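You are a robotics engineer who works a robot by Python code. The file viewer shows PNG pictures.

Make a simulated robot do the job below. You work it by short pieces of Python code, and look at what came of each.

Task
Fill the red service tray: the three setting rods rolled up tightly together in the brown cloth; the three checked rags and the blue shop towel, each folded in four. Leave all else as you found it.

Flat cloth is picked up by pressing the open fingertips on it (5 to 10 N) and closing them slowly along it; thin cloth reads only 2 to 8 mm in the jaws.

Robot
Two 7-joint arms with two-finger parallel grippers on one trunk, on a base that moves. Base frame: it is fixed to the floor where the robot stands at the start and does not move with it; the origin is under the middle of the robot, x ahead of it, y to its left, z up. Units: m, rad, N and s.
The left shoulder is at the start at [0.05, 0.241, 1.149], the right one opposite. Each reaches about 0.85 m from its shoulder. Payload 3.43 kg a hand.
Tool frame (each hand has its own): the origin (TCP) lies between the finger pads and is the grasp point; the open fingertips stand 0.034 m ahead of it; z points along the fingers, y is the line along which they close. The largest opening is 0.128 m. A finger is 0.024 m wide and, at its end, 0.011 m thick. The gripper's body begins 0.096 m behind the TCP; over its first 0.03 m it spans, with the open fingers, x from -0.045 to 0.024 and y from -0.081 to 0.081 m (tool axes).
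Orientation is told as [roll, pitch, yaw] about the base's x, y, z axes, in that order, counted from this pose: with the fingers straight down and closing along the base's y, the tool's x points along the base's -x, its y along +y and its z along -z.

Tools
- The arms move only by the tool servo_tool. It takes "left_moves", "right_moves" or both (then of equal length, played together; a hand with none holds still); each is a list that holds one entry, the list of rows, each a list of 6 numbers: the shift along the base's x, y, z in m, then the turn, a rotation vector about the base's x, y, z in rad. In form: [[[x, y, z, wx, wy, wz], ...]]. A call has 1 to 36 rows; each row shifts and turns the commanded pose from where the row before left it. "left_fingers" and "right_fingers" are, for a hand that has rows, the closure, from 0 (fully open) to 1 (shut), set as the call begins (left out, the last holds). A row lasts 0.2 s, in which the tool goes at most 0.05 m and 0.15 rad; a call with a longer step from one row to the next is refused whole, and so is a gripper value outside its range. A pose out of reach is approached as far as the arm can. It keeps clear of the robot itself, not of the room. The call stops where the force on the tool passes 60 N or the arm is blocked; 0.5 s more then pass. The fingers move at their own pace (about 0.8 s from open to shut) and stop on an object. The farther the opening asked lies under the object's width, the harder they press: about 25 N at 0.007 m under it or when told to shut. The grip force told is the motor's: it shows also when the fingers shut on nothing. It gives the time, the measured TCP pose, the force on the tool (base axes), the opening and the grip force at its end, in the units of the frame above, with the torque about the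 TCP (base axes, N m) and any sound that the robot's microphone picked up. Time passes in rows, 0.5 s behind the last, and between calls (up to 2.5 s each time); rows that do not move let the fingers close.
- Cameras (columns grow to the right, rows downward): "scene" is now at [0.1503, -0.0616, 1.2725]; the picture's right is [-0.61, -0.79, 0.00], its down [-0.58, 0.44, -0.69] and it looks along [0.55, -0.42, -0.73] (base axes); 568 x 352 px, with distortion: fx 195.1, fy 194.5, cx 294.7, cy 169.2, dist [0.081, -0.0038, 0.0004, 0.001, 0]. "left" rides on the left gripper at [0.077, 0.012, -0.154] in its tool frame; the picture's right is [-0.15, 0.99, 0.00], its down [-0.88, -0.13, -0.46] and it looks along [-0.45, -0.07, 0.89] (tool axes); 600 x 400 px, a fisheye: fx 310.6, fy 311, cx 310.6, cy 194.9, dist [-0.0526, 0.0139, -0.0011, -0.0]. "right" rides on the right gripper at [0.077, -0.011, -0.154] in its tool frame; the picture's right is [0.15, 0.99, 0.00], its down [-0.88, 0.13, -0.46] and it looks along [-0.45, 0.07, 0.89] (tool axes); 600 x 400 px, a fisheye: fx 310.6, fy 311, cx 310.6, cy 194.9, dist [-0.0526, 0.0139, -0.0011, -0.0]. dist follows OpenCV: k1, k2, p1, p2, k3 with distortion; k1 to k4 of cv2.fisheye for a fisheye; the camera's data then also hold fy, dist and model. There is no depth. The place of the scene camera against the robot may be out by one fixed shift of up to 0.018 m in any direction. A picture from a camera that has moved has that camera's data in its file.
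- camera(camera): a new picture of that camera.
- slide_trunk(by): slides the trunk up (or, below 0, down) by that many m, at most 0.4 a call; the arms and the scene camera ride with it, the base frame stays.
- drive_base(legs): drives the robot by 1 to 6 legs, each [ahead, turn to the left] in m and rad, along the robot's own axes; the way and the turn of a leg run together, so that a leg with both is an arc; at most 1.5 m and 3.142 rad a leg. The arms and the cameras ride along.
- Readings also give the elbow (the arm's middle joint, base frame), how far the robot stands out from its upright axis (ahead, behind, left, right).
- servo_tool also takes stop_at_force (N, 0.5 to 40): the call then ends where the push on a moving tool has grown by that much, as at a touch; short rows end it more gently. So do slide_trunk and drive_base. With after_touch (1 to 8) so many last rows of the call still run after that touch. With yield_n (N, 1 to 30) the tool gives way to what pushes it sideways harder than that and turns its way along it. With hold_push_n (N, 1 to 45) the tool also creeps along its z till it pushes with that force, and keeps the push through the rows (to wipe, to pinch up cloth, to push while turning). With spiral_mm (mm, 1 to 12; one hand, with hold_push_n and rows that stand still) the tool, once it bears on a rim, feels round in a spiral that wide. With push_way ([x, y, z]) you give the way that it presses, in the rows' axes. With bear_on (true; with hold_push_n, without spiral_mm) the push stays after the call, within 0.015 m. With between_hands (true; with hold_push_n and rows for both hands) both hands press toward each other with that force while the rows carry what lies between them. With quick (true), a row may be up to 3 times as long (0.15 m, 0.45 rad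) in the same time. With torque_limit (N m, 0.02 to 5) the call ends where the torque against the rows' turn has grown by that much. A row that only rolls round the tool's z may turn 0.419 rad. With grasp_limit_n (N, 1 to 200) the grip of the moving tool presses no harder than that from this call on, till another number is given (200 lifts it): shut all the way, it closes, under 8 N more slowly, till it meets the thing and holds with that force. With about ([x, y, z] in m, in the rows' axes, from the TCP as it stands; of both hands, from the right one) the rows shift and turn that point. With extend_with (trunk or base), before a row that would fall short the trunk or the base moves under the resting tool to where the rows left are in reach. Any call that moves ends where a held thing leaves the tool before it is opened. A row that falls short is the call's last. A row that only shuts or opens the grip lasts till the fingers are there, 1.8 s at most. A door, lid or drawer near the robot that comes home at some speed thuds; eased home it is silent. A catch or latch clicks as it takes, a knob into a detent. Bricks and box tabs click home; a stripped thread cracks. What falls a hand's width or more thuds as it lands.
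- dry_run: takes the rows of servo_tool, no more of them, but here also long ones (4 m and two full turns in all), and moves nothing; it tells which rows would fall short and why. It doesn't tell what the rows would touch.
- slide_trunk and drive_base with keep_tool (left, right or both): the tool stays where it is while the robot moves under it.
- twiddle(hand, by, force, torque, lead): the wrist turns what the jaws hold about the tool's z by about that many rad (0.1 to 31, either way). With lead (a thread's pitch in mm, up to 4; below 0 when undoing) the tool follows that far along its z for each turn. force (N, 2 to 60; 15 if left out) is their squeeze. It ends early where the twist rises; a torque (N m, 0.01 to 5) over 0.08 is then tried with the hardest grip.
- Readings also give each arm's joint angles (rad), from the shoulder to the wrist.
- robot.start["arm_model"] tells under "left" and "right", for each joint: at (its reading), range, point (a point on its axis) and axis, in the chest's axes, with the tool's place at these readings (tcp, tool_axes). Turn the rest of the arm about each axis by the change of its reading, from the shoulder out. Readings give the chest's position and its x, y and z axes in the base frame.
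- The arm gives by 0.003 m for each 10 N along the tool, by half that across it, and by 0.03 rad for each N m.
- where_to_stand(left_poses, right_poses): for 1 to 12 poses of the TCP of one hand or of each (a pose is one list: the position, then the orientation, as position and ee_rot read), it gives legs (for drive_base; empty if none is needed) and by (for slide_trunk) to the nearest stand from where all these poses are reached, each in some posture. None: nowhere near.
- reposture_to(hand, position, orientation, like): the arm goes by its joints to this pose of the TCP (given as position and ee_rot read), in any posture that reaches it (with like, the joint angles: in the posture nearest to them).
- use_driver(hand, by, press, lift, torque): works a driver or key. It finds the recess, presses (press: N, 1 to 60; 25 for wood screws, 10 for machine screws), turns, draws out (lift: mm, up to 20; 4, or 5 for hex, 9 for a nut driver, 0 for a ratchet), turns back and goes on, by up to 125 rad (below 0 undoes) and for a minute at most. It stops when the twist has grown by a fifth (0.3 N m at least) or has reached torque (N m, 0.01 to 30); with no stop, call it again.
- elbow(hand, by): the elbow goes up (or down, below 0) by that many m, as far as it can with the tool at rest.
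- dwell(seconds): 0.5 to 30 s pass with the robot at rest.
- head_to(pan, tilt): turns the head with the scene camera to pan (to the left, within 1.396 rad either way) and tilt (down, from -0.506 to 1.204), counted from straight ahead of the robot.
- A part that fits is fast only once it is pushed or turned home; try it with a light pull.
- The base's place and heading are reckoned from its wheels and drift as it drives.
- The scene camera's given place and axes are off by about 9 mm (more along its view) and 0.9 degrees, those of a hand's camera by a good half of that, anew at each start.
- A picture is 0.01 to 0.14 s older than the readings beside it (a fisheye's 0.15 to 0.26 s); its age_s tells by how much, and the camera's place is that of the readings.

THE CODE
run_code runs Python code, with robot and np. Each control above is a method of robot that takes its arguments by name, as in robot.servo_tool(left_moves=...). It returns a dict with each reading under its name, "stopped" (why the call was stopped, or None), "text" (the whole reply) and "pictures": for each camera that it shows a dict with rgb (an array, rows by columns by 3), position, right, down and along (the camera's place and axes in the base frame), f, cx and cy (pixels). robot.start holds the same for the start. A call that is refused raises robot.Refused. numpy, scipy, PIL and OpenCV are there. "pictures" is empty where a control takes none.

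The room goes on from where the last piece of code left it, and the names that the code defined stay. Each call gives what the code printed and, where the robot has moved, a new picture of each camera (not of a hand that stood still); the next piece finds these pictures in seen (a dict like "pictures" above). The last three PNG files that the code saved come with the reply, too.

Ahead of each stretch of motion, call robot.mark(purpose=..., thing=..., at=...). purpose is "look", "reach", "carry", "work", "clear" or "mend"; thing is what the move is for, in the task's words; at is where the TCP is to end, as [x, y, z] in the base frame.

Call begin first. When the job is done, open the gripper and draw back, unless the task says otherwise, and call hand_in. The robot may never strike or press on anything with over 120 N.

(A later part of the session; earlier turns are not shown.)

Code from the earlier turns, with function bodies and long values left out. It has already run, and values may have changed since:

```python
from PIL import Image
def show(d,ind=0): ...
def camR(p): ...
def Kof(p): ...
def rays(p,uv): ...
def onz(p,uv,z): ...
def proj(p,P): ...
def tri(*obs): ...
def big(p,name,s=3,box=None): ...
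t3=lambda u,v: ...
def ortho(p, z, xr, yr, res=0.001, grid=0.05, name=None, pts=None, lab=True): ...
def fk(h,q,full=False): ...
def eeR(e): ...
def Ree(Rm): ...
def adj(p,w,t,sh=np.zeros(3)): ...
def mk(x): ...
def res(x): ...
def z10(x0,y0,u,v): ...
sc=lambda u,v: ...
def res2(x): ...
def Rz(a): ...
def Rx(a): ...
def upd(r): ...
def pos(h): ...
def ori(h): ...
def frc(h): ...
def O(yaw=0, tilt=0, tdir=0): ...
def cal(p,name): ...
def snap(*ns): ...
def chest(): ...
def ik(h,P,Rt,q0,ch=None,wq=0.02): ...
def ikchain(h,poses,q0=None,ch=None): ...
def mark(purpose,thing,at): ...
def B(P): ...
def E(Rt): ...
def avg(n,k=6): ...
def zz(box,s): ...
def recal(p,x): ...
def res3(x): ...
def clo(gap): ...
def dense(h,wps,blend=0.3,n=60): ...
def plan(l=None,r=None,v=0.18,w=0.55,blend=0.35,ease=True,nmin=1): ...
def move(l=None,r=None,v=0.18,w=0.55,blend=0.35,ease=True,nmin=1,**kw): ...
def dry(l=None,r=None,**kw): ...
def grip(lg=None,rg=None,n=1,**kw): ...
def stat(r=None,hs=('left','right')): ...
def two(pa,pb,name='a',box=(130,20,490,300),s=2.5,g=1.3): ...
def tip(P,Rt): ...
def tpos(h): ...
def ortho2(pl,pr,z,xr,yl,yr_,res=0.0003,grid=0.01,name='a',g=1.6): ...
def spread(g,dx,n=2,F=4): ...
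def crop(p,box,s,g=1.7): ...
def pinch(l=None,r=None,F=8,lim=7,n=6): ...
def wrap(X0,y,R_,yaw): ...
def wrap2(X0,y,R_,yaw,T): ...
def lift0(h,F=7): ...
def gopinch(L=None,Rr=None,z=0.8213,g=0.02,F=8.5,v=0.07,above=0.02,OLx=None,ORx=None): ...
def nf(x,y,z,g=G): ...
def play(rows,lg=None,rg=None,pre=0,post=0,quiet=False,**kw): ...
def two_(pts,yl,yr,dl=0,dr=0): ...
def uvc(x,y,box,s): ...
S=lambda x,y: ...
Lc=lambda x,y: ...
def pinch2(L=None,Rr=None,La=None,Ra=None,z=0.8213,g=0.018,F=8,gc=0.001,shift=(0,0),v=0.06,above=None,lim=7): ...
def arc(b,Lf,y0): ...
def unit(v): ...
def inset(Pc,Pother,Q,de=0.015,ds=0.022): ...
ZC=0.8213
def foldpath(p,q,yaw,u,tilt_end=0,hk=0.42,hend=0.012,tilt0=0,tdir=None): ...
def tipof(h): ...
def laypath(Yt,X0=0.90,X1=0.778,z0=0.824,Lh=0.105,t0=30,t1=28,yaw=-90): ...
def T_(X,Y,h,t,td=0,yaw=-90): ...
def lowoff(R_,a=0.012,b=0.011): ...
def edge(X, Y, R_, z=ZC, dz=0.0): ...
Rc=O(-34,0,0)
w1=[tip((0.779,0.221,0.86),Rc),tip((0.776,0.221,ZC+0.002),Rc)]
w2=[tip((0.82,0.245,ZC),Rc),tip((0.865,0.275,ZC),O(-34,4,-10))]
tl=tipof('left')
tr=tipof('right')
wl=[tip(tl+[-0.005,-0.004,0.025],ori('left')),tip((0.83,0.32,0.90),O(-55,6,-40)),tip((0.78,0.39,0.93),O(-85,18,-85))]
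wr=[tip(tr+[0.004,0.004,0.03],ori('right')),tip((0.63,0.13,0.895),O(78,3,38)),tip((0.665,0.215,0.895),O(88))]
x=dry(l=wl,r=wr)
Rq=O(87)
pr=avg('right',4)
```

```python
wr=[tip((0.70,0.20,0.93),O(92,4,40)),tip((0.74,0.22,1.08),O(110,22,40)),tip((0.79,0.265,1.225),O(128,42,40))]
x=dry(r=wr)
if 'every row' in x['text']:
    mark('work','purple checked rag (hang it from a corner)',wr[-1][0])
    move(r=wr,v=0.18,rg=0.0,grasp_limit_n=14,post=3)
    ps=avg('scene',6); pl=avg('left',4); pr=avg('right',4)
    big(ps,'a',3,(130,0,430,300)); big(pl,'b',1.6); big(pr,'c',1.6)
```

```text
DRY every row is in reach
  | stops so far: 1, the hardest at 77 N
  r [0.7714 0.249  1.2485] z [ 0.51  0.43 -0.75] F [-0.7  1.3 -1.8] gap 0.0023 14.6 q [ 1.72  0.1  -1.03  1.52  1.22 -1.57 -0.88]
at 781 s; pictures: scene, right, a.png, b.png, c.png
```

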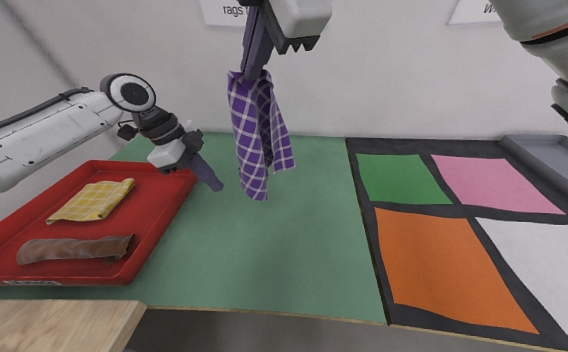

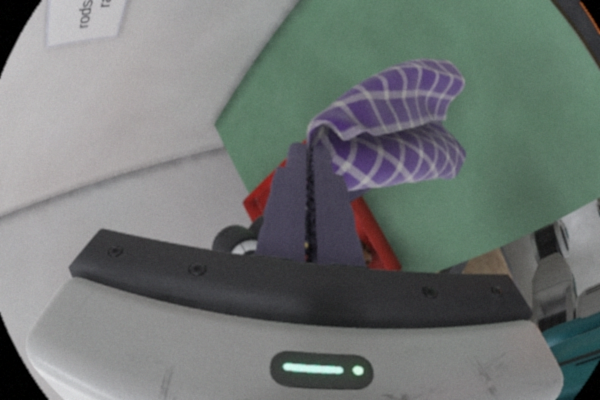

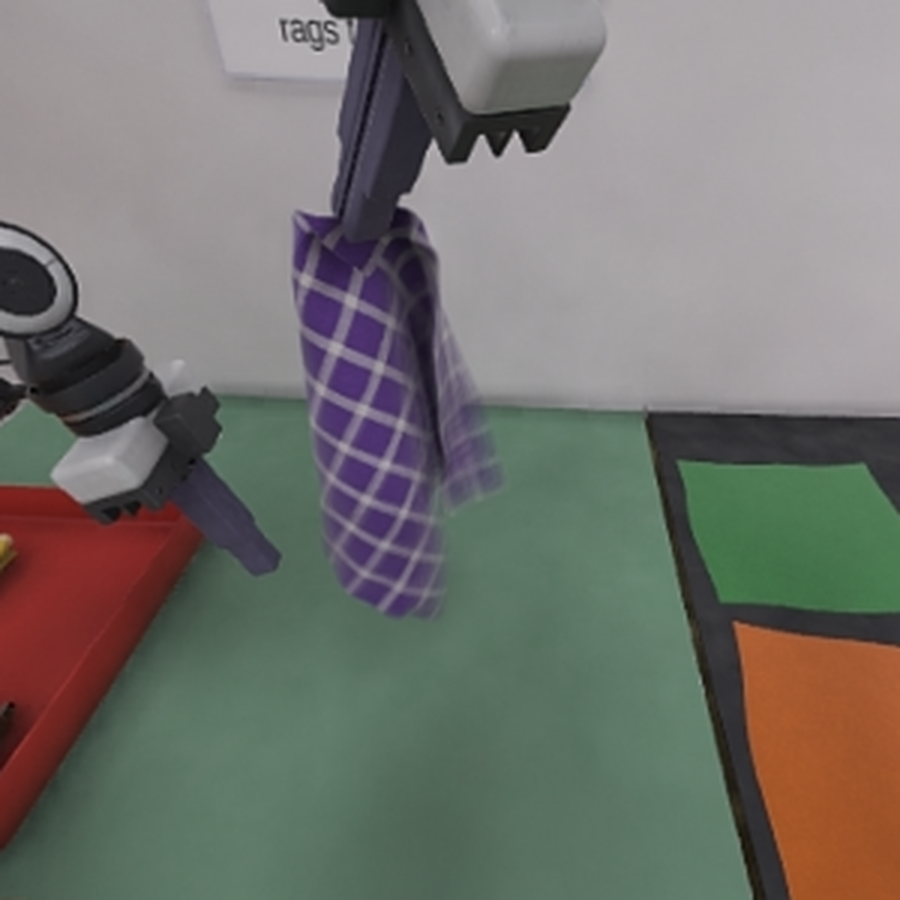

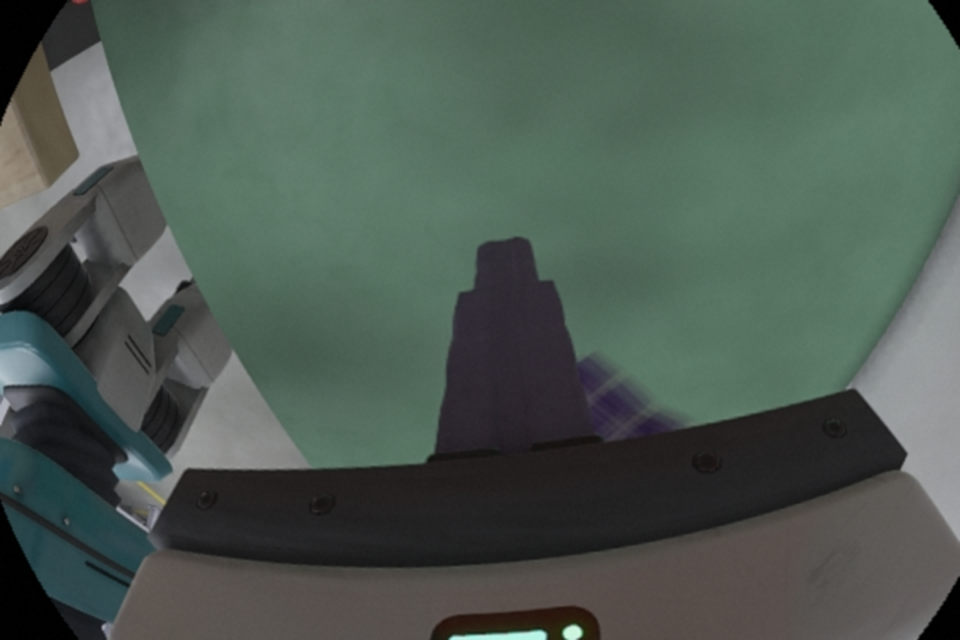

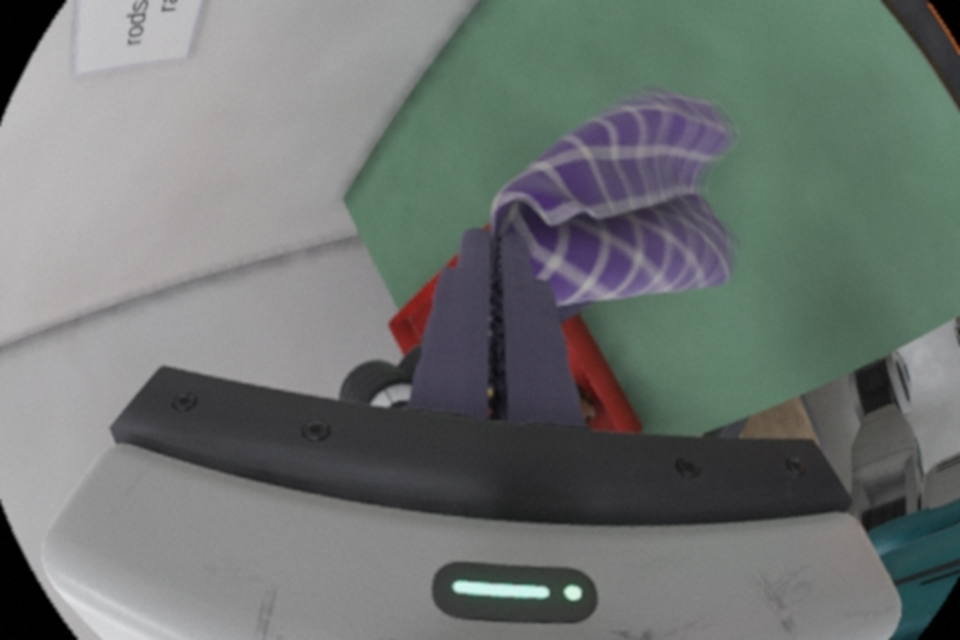

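```python
ps=avg('scene',4); pl=avg('left',3); pr=avg('right',3)
Image.fromarray(crop(ps,(190,50,340,220),6,1.4)).save('a.png'); Image.fromarray(crop(pr,(280,30,500,220),5,1.4)).save('b.png'); big(pl,'c',1.5)
```

```text
at 785 s; pictures: a.png, b.png, c.png
```

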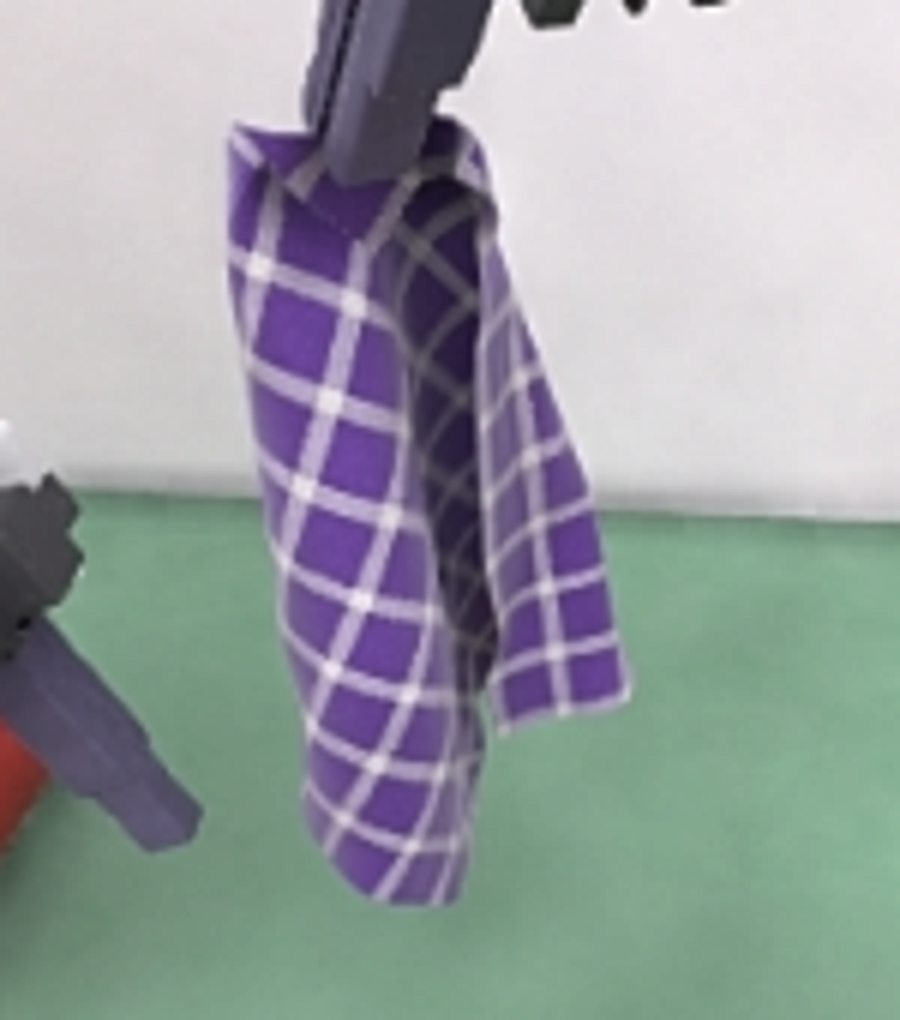

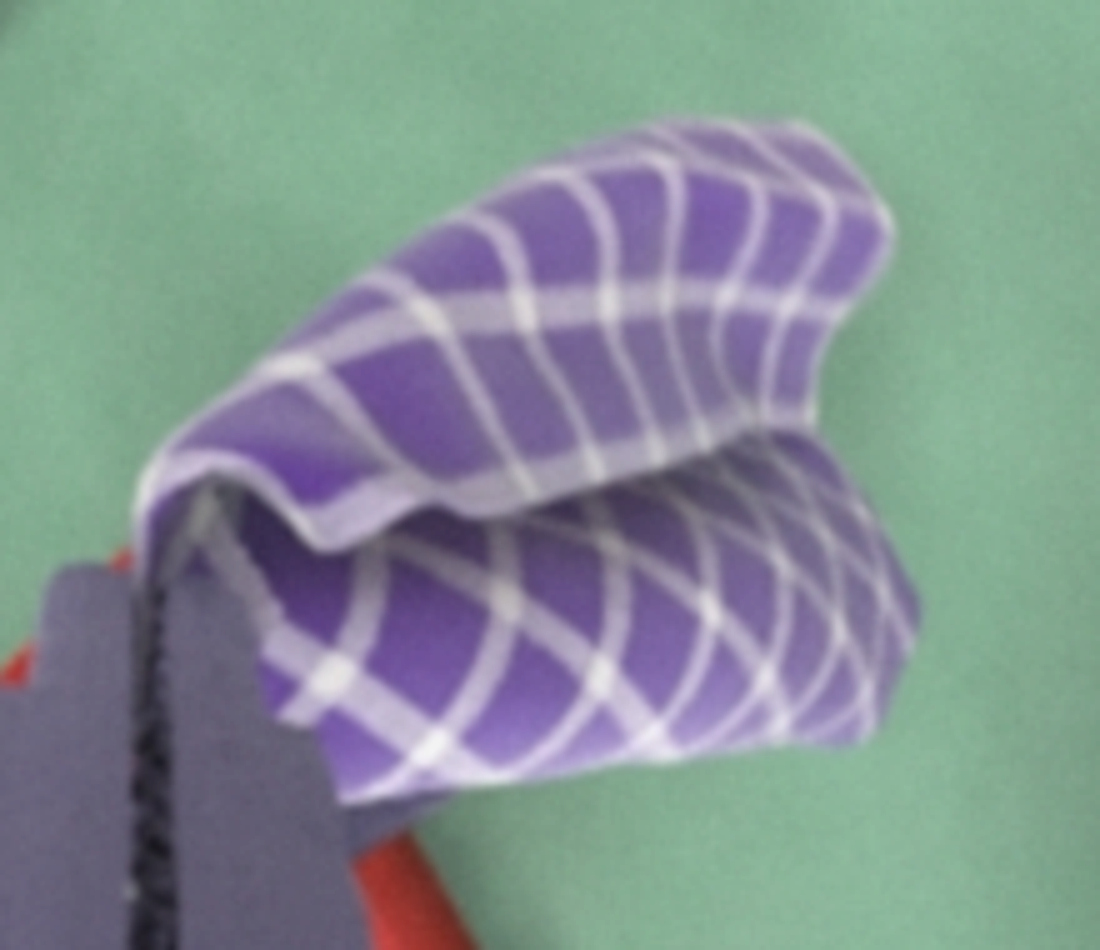

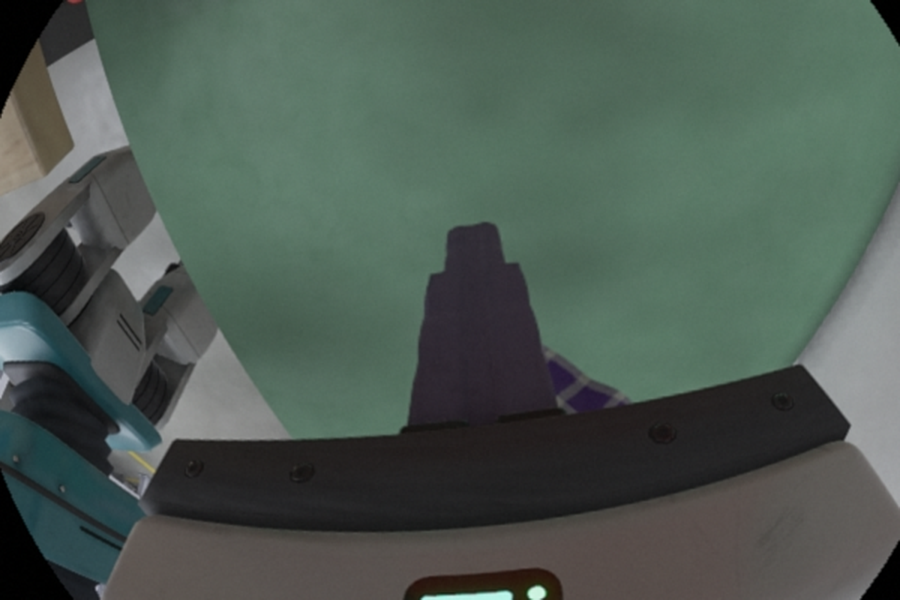

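```python
S=lambda x,y:(190+x/6-0.42,50+y/6-0.42); Rr_=lambda x,y:(280+x/5-0.4,30+y/5-0.4)
for nm,a,b in [('WW',(498,732),(815,422)),('WW+1',(562,714),(842,315)),('WW+2',(630,695),(893,215)),('B-1',(494,668),(765,420)),('in1',(556,655),(790,305)),('B-2',(492,602),(705,440)),('in2',(547,587),(725,297)),('t1',(365,600),(765,680)),('t2',(392,517),(708,608)),('t3',(330,400),(603,678))]:
    X,e=tri((ps,[S(*a)]),(pr,[Rr_(*b)])); print(nm,np.round(X,3),e)
print(tipof('right'), pr['position'], ps['position'])
```

```text
WW [0.79  0.239 0.993] [0.0002, 0.0002]
WW+1 [0.808 0.215 0.989] [0.0016, 0.0016]
WW+2 [0.819 0.187 0.992] [0.0023, 0.0023]
B-1 [0.793 0.239 1.026] [0.0002, 0.0002]
in1 [0.811 0.217 1.019] [0.0018, 0.0018]
B-2 [0.791 0.239 1.062] [0.0026, 0.0026]
in2 [0.815 0.22  1.052] [0.0018, 0.0018]
t1 [0.743 0.259 1.092] [0.0111, 0.0111]
t2 [0.759 0.251 1.114] [0.0104, 0.0104]
t3 [0.756 0.26  1.155] [0.0142, 0.0142]
[0.7888 0.2635 1.2231] [0.741  0.1283 1.3684] [0.4342 0.1657 1.3322]
at 785 s; pictures: none, as the robot has not moved
```

```python
wr=[tip((0.825,0.335,1.205),O(132,50,42)),tip((0.80,0.30,1.165),O(134,46,44)),tip((0.735,0.21,1.07),O(134,36,45)),tip((0.66,0.115,0.95),O(132,24,45)),tip((0.615,0.075,0.875),O(128,16,45)),tip((0.59,0.06,0.842),O(125,14,45))]
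wl=[tip((0.72,0.44,0.95),O(-88,18,-88))]+[tip((0.68,0.45,0.96),O(-90,18,-90))]*5
x=dry(l=wl,r=wr)
if 'every row' in x['text']:
    mark('work','purple checked rag (spread it)',wr[-1][0])
    move(l=wl,r=wr,v=0.15,blend=0.4,post=1)
    ps=avg('scene',8); pl=avg('left',4); pr=avg('right',4)
    ortho(ps,0.826,(0.52,0.98),(-0.03,0.43),0.0005,0.05,'a'); big(pl,'b',1.6); big(pr,'c',1.6)
```

```text
DRY every row is in reach
  | stops so far: 1, the hardest at 77 N
  l [0.6804 0.4602 0.9919] z [ 0.   -0.31 -0.95] F [ 0.1 -1.   1.3] gap 0.0 19.0 q [ 1.01  1.2  -0.87  1.86  1.69 -1.61 -0.95]
  r [0.5843 0.0539 0.8749] z [ 0.16  0.17 -0.97] F [-1.3  0.8 -0.5] gap 0.0023 14.6 q [ 1.02  0.75 -1.43  2.32  0.96 -1.48 -0.67]
at 790 s; pictures: scene, right, left, a.png, b.png, c.png
```

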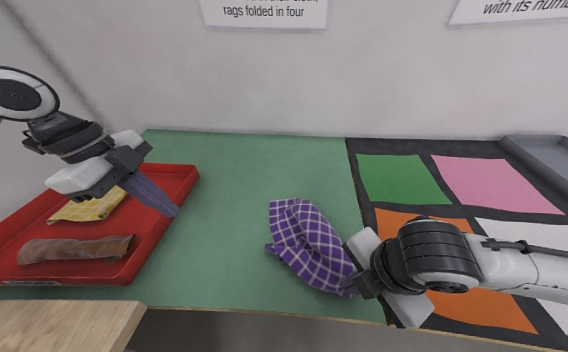

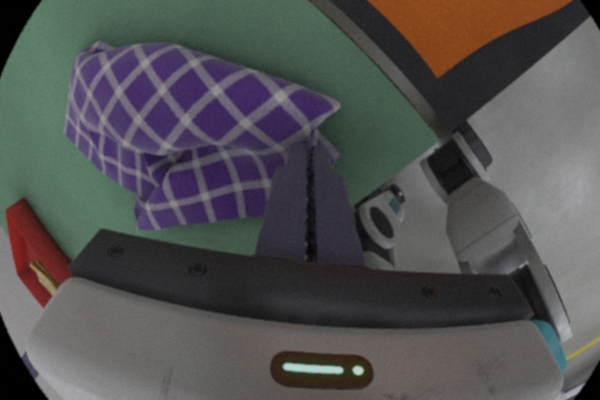

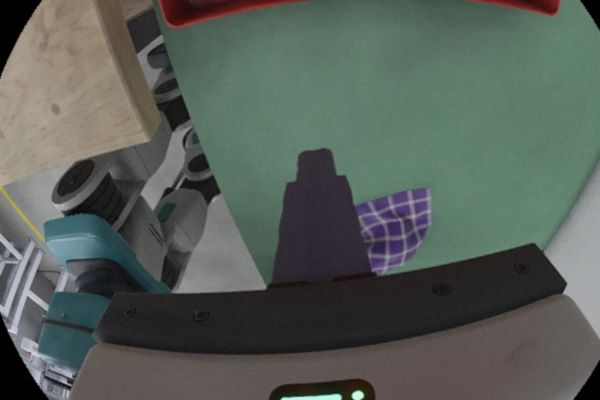

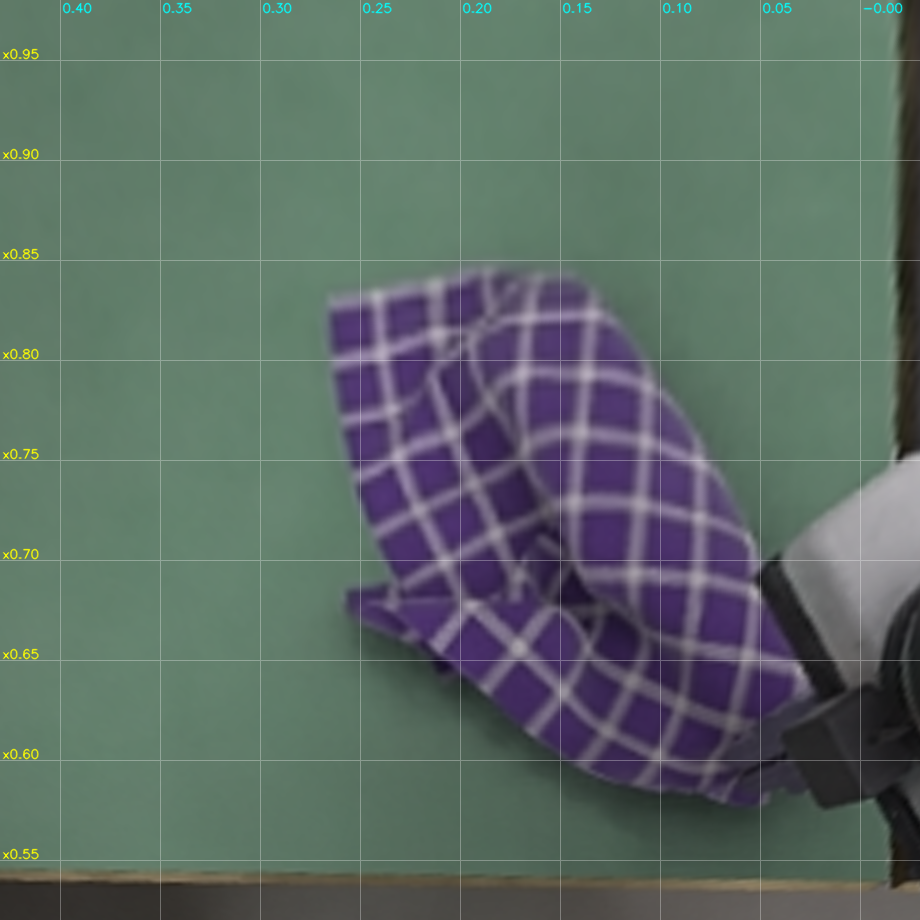

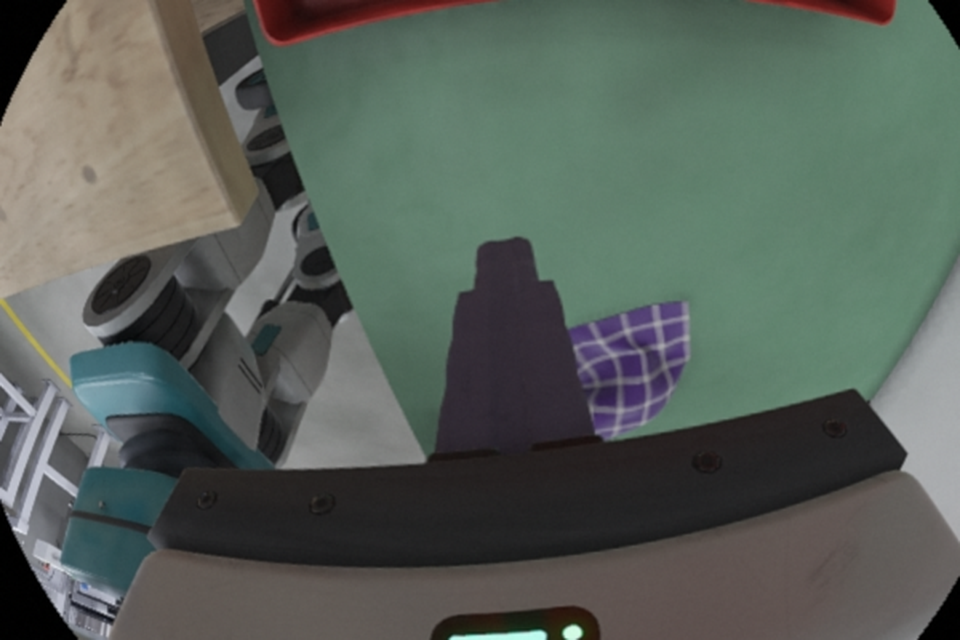

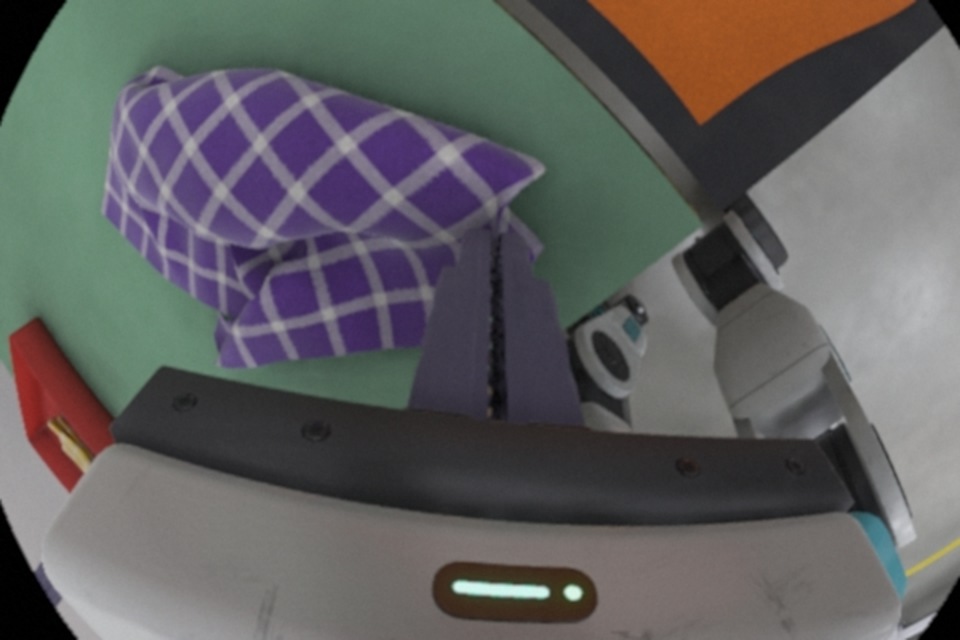

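```python
wl=[tip((0.675,0.33,0.94),O(-70,20,-70)),tip((0.685,0.225,0.915),O(-52,22,-52))]
x=dry(l=wl)
if 'every row' in x['text']:
    mark('reach','purple checked rag (second corner)',wl[-1][0])
    move(l=wl,v=0.15,lg=0.036)
    ps=avg('scene',12); pl=avg('left',8); pr=avg('right',6)
    Image.fromarray(crop(pl,(170,40,470,260),4,1.7)).save('a.png')
    a=ortho(pl,0.828,(0.56,0.86),(0.05,0.30),0.0004,0.02); b=ortho(pr,0.828,(0.56,0.86),(0.05,0.30),0.0004,0.02)
    Image.fromarray(np.clip(np.hstack([a,b])*1.5,0,255).astype(np.uint8)).save('b.png')
```

```text
DRY every row is in reach
  | stops so far: 1, the hardest at 77 N
  l [0.6767 0.2351 0.9463] z [ 0.23 -0.3  -0.93] F [1.7 1.5 1.9] gap 0.0361 0.1 q [ 1.01  0.69 -1.09  2.14  1.1  -1.51  0.37]
at 792 s; pictures: scene, left, a.png, b.png
```

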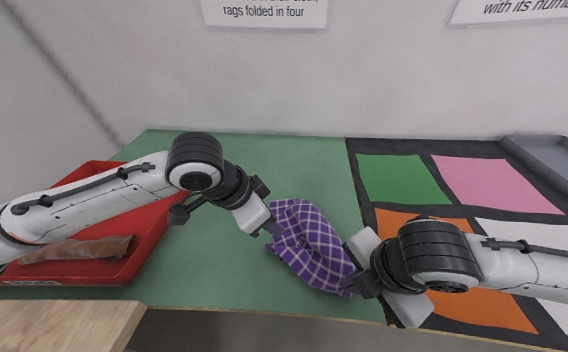

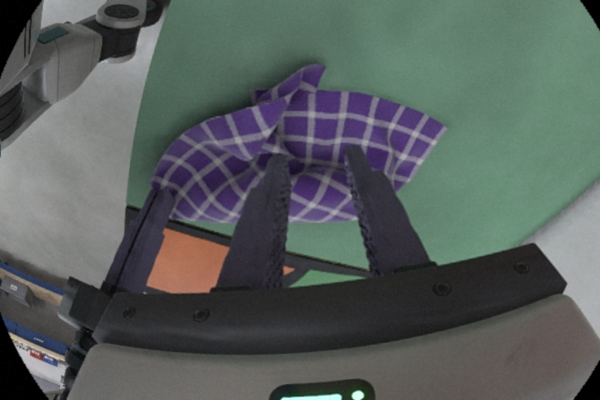

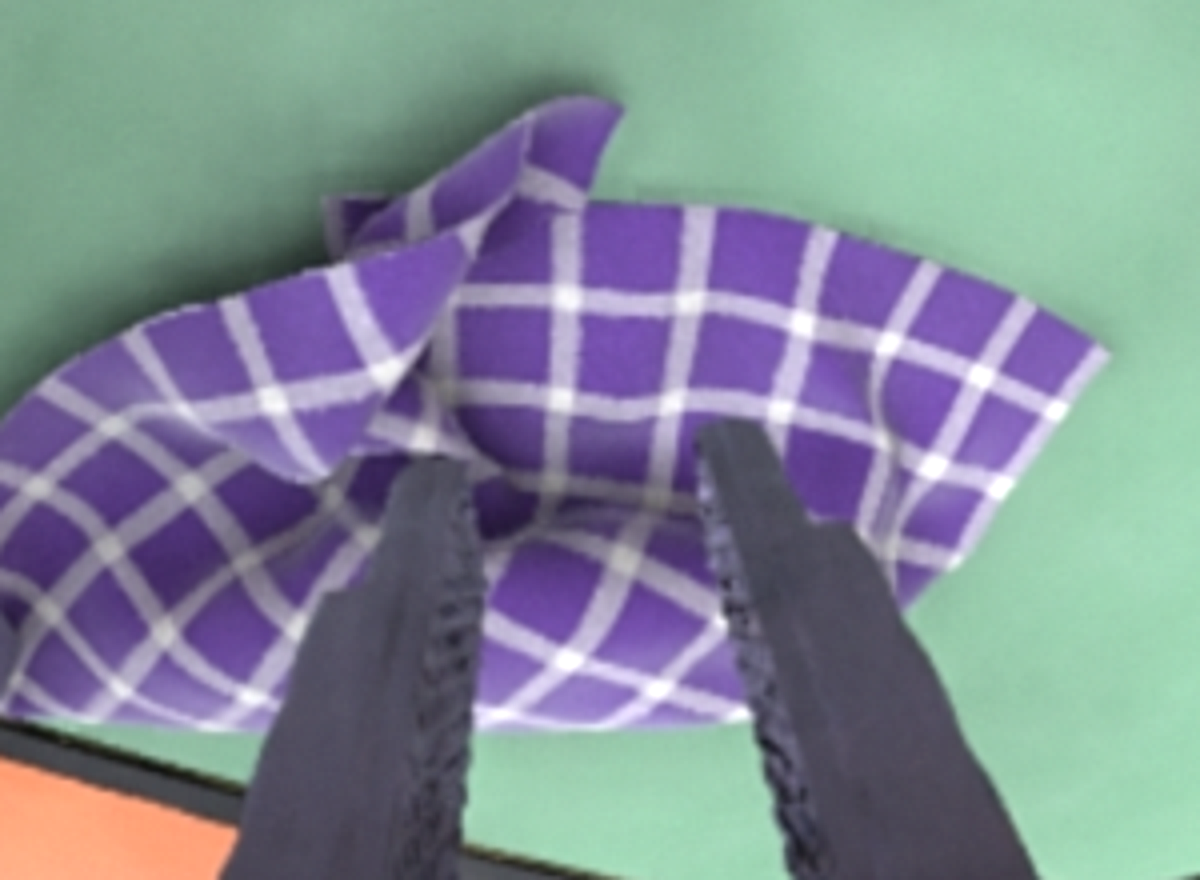

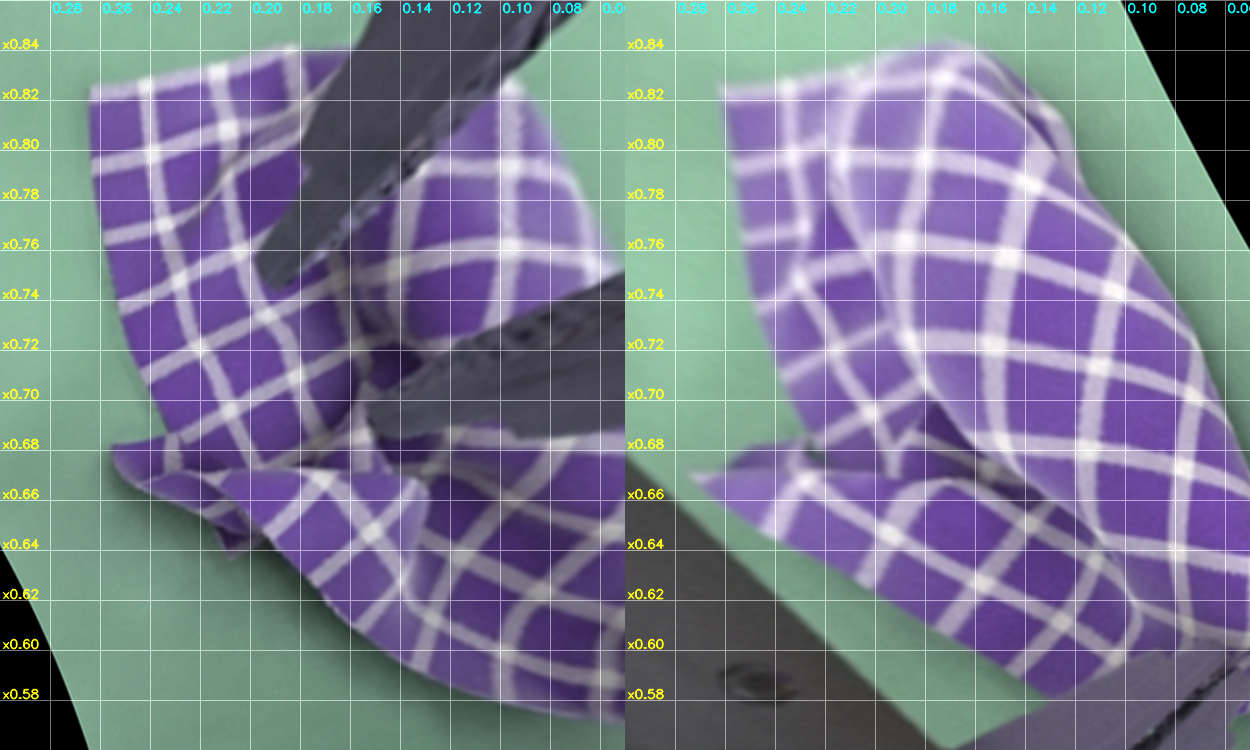

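```python
L_=lambda x,y:(170+x/4-0.375,40+y/4-0.375)
uv=proj(pr,[(0.670,0.272,0.828)]); print(tri((pl,[L_(465,237)]),(pr,uv)))
Rc=O(-70)
w1=[tip((0.674,0.255,0.885),O(-64,8,-60)),tip((0.672,0.252,0.85),Rc),tip((0.672,0.249,ZC+0.003),Rc)]
w2=[tip((0.63,0.285,ZC),O(-62)),tip((0.59,0.305,ZC),O(-50))]
x=dry(l=w1+w2)
if 'every row' in x['text']:
    mark('work','purple checked rag (open the pleat)',w2[-1][0])
    move(l=w1,v=0.08,lg=0.0,grasp_limit_n=200,quiet=True)
    play({'left':np.zeros((3,6))},hold_push_n=6)
    z0=tipof('left')[2]
    move(l=[tip((0.63,0.285,z0),O(-62)),tip((0.59,0.305,z0),O(-50))],v=0.07,hold_push_n=6)
    ps=avg('scene',10); pl=avg('left',6); pr=avg('right',4)
    a=ortho(pl,0.828,(0.53,0.88),(0.02,0.37),0.0005,0.02); b=ortho(ps,0.828,(0.53,0.88),(0.02,0.37),0.0005,0.02)
    Image.fromarray(np.clip(np.hstack([a,b])*1.5,0,255).astype(np.uint8)).save('a.png'); big(pl,'b',1.8)
```

```text
(array([0.6604, 0.2279, 0.8569]), [0.0004, 0.0004])
DRY every row is in reach
  | stops so far: 1, the hardest at 77 N
  l [0.6728 0.2487 0.8562] z [-0.  0. -1.] F [-0.4  1.1  6.4] gap 0.0 19.6 q [ 1.05  0.5  -1.31  1.8   1.13 -1.66  0.01]
  | stops so far: 1, the hardest at 77 N
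  l [0.5902 0.3039 0.8558] z [ 0. -0. -1.] F [ 2.9 -2.2  7.5] gap 0.0 19.3 q [ 0.9   0.74 -1.27  2.18  1.08 -1.69  0.46]
at 797 s; pictures: scene, left, a.png, b.png
```

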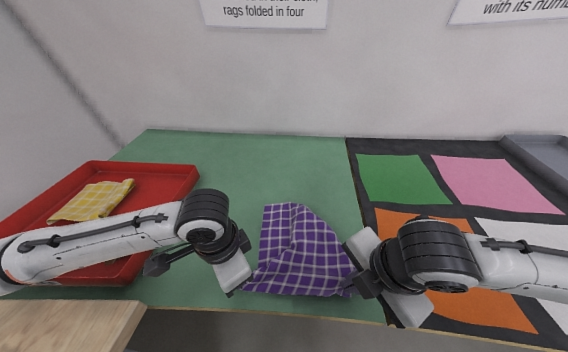

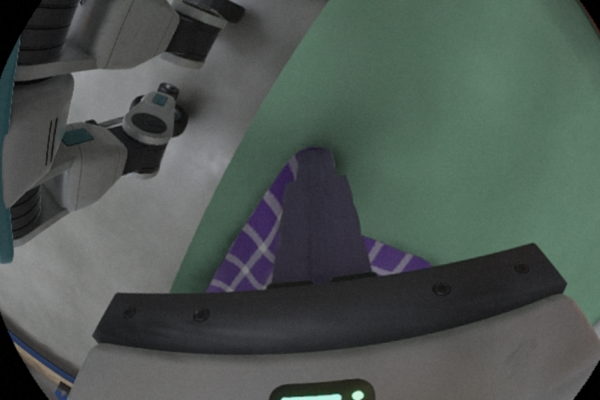

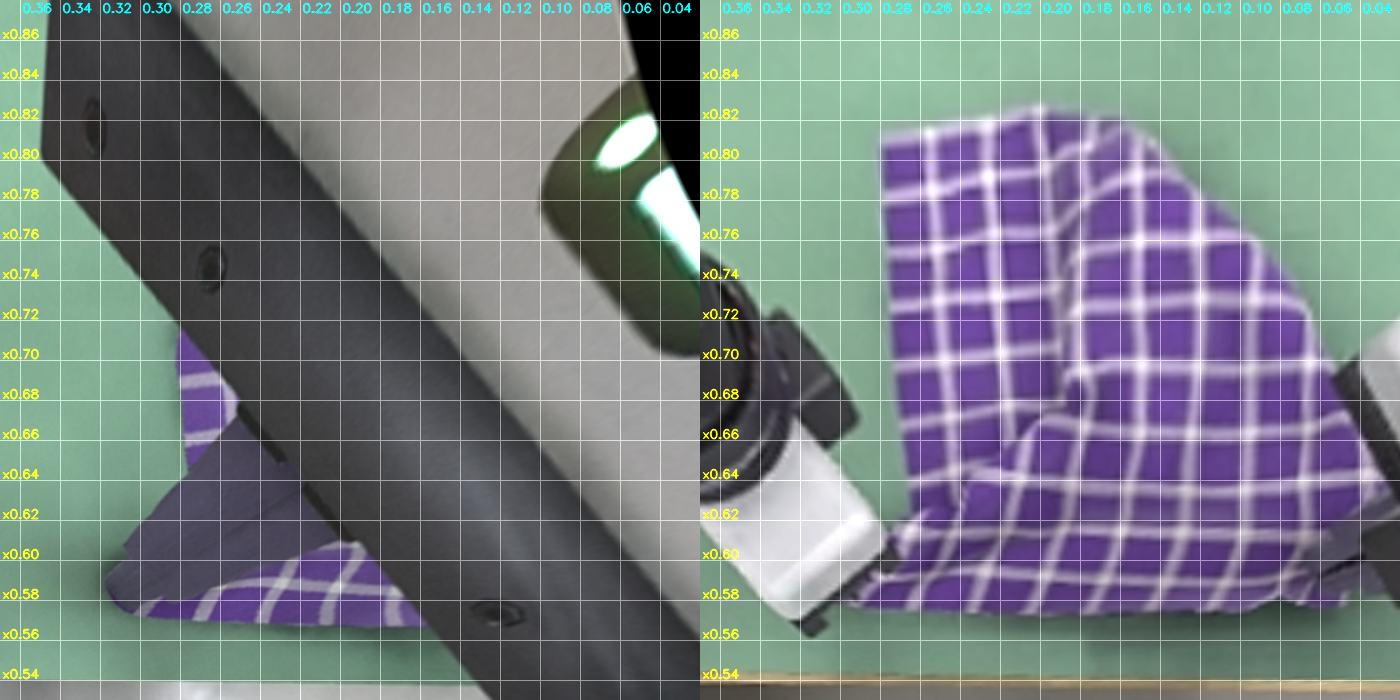

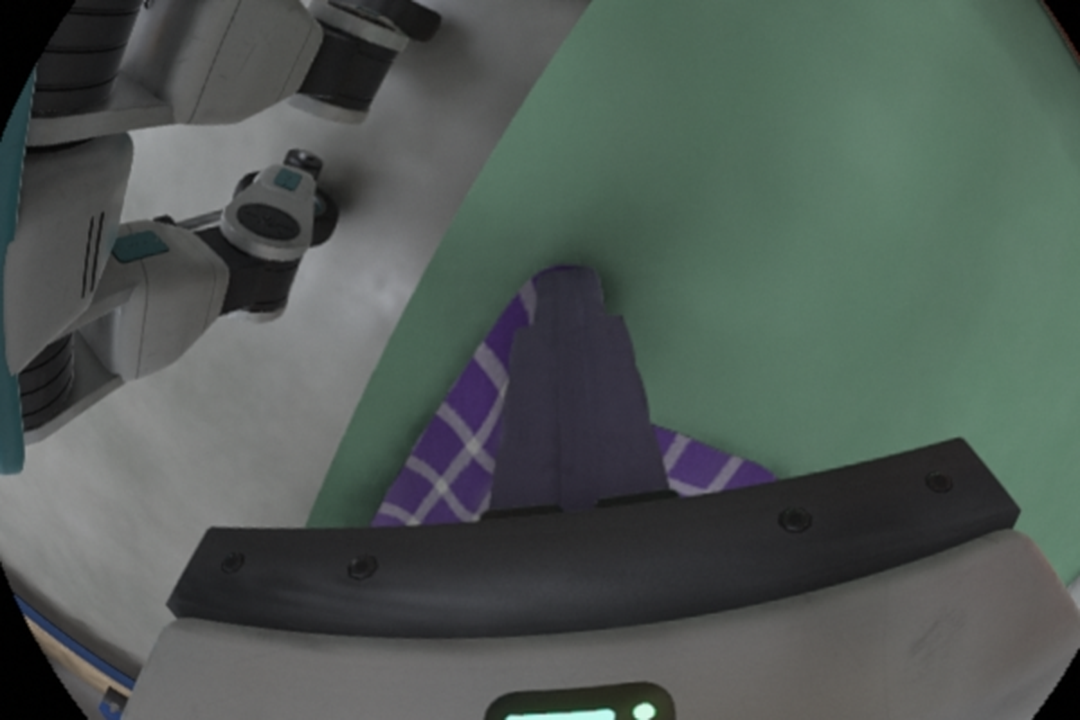

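```python
tl=tipof('left')
wl=[tip(tl+[0.002,-0.001,0.02],ori('left')),tip((0.605,0.285,0.875),O(-90)),tip((0.61,0.275,0.87),O(-125))]
x=dry(l=wl)
if 'every row' in x['text']:
    mark('reach','purple checked rag (second corner)',wl[-1][0])
    r=plan(l=wl,v=0.1,w=0.65)
    play({'left':r['left'][:2]},quiet=True) if False else None
    move(l=wl,v=0.1,w=0.65,lg=0.036)
    ps=avg('scene',10); pl=avg('left',6)
    a=ortho(pl,0.824,(0.53,0.72),(0.17,0.37),0.0003,0.02); b=ortho(ps,0.824,(0.53,0.72),(0.17,0.37),0.0003,0.02)
    Image.fromarray(np.clip(np.hstack([a,b])*1.5,0,255).astype(np.uint8)).save('a.png'); big(pl,'b',1.8)
```

```text
DRY every row is in reach
  | stops so far: 1, the hardest at 77 N
  l [0.6086 0.2758 0.9039] z [ 0.  0. -1.] F [ 1.  -0.8  1. ] gap 0.0361 0.1 q [ 1.13  0.65 -1.33  2.13  1.25 -1.72 -0.76]
at 800 s; pictures: scene, left, a.png, b.png
```

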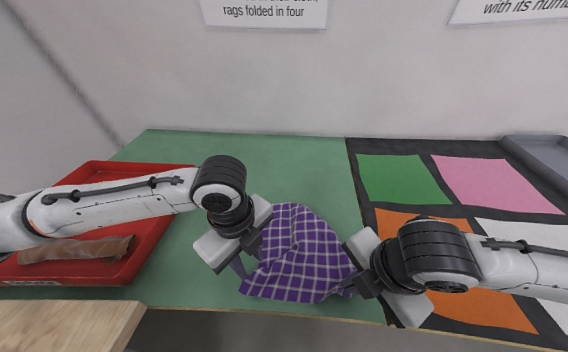

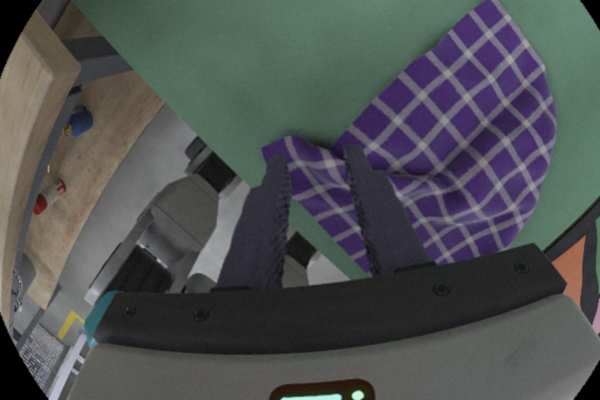

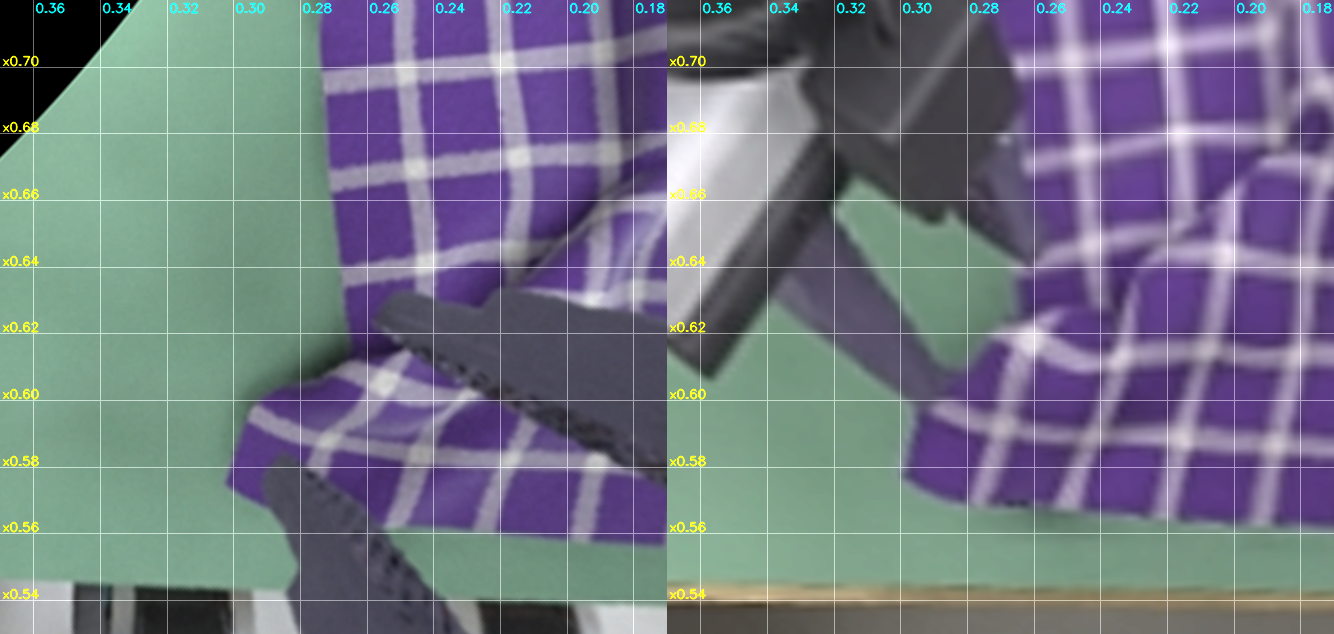

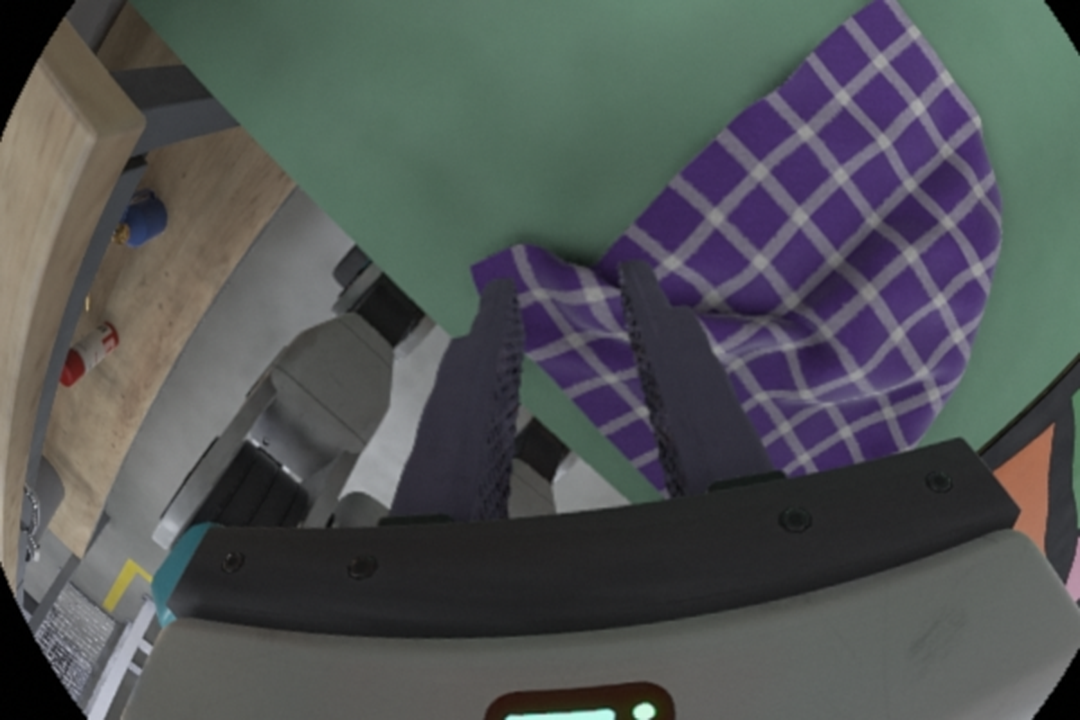

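```python
Rc=O(-180)
wl=[tip((0.585,0.272,0.862),O(-165)),tip((0.578,0.270,0.845),Rc),tip((0.577,0.270,ZC+0.0018),Rc)]
x=dry(l=wl)
if 'every row' in x['text']:
    mark('reach','purple checked rag (second corner)',wl[-1][0])
    move(l=wl,v=0.07,w=0.6,blend=0.25,grasp_limit_n=14,quiet=True)
    play({'left':np.zeros((3,6))},hold_push_n=9,quiet=True)
    play({'left':np.zeros((7,6))},lg=0.001,grasp_limit_n=7,hold_push_n=9)
    pl=avg('left',4); big(pl,'a',2)
```

```text
DRY every row is in reach
  | stops so far: 1, the hardest at 77 N
  l [0.5781 0.2696 0.8558] z [-0. -0. -1.] F [ 2.  -0.3  7.3] gap 0.0023 11.9 q [ 1.1   0.66 -1.51  2.17  1.14 -1.58 -1.64]
at 808 s; pictures: scene, left, a.png
```

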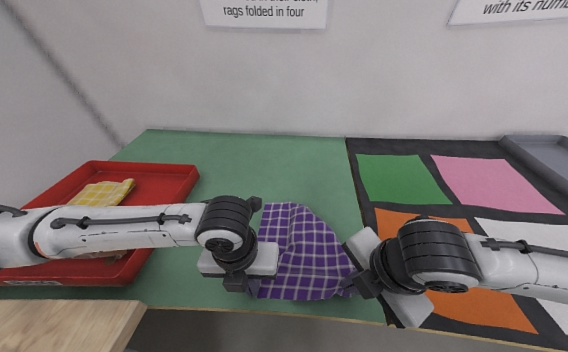

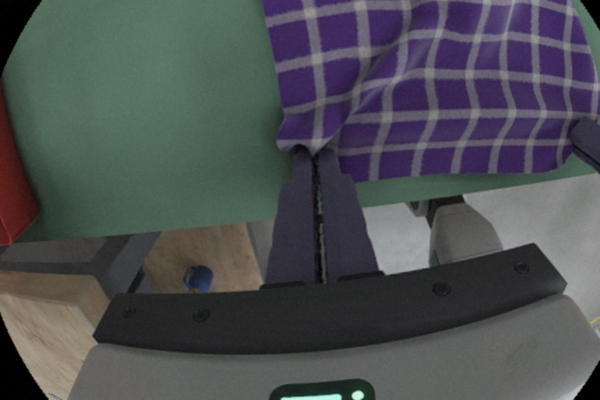

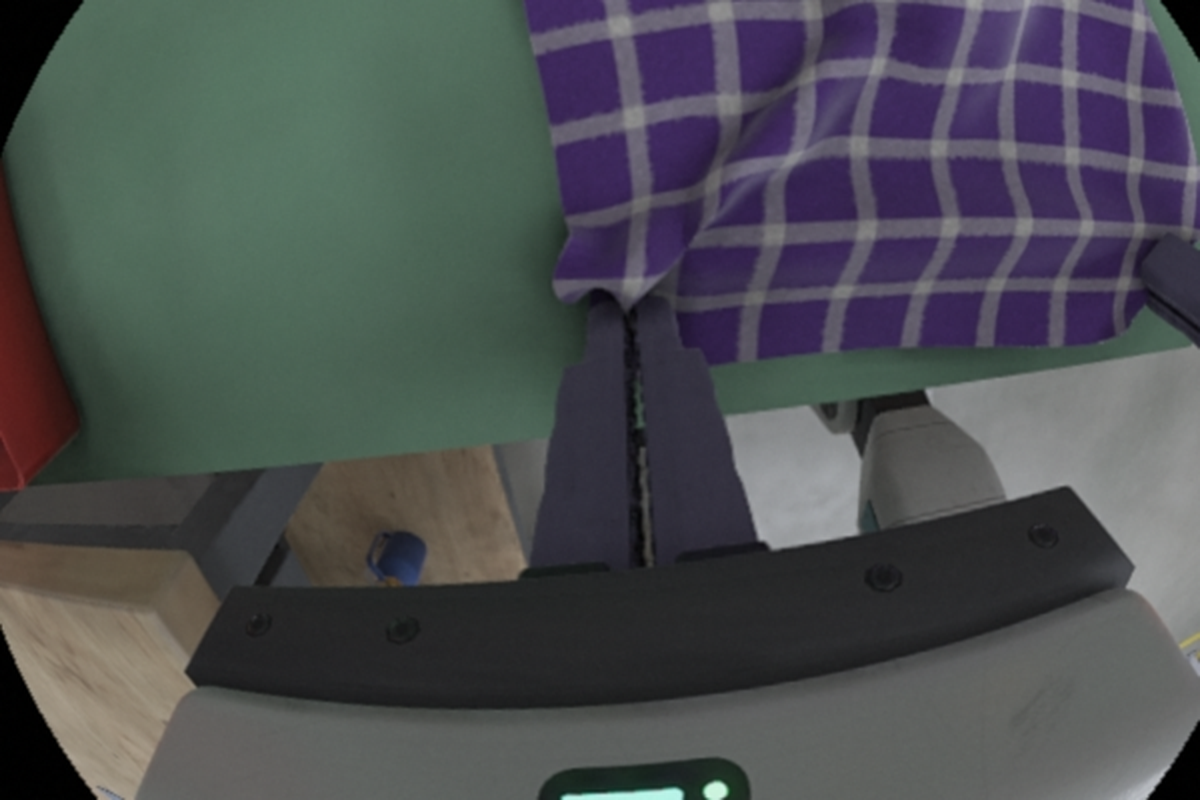

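```python
tl=tipof('left'); tr=tipof('right'); print(tl,tr,np.linalg.norm((tl-tr)[:2]))
RL=O(-180); RR=O(128)
wl=[tip((0.60,0.278,0.92),RL),tip((0.625,0.295,1.06),RL),tip((0.615,0.305,1.135),RL)]
wr=[tip((0.605,0.070,0.915),O(126,8,45)),tip((0.625,0.086,1.04),RR),tip((0.615,0.096,1.11),RR)]
x=dry(l=wl,r=wr)
if 'every row' in x['text']:
    mark('work','purple checked rag (hang it flat)',wl[-1][0])
    move(l=wl,r=wr,v=0.14,lg=0.0,rg=0.0,grasp_limit_n=14,post=3)
    ps=avg('scene',3); pl=avg('left',3); pr=avg('right',3)
    big(ps,'a',2.2)
```

```text
[0.5781 0.2695 0.8218] [0.5898 0.0605 0.8422] 0.20926193096802867
DRY every row is in reach
  | stops so far: 1, the hardest at 77 N
  l [0.6139 0.3056 1.168 ] z [-0. -0. -1.] F [-0.2 -4.4 -0.8] gap 0.0023 15.5 q [ 2.01  0.71 -1.43  1.96  2.06 -1.83 -1.79]
  r [0.6152 0.0965 1.1448] z [ 0.    0.01 -1.  ] F [0.2 4.5 0.2] gap 0.0023 14.7 q [ 1.92  0.42 -1.4   1.86  1.98 -1.76 -0.73]
at 812 s; pictures: scene, right, left, a.png
```

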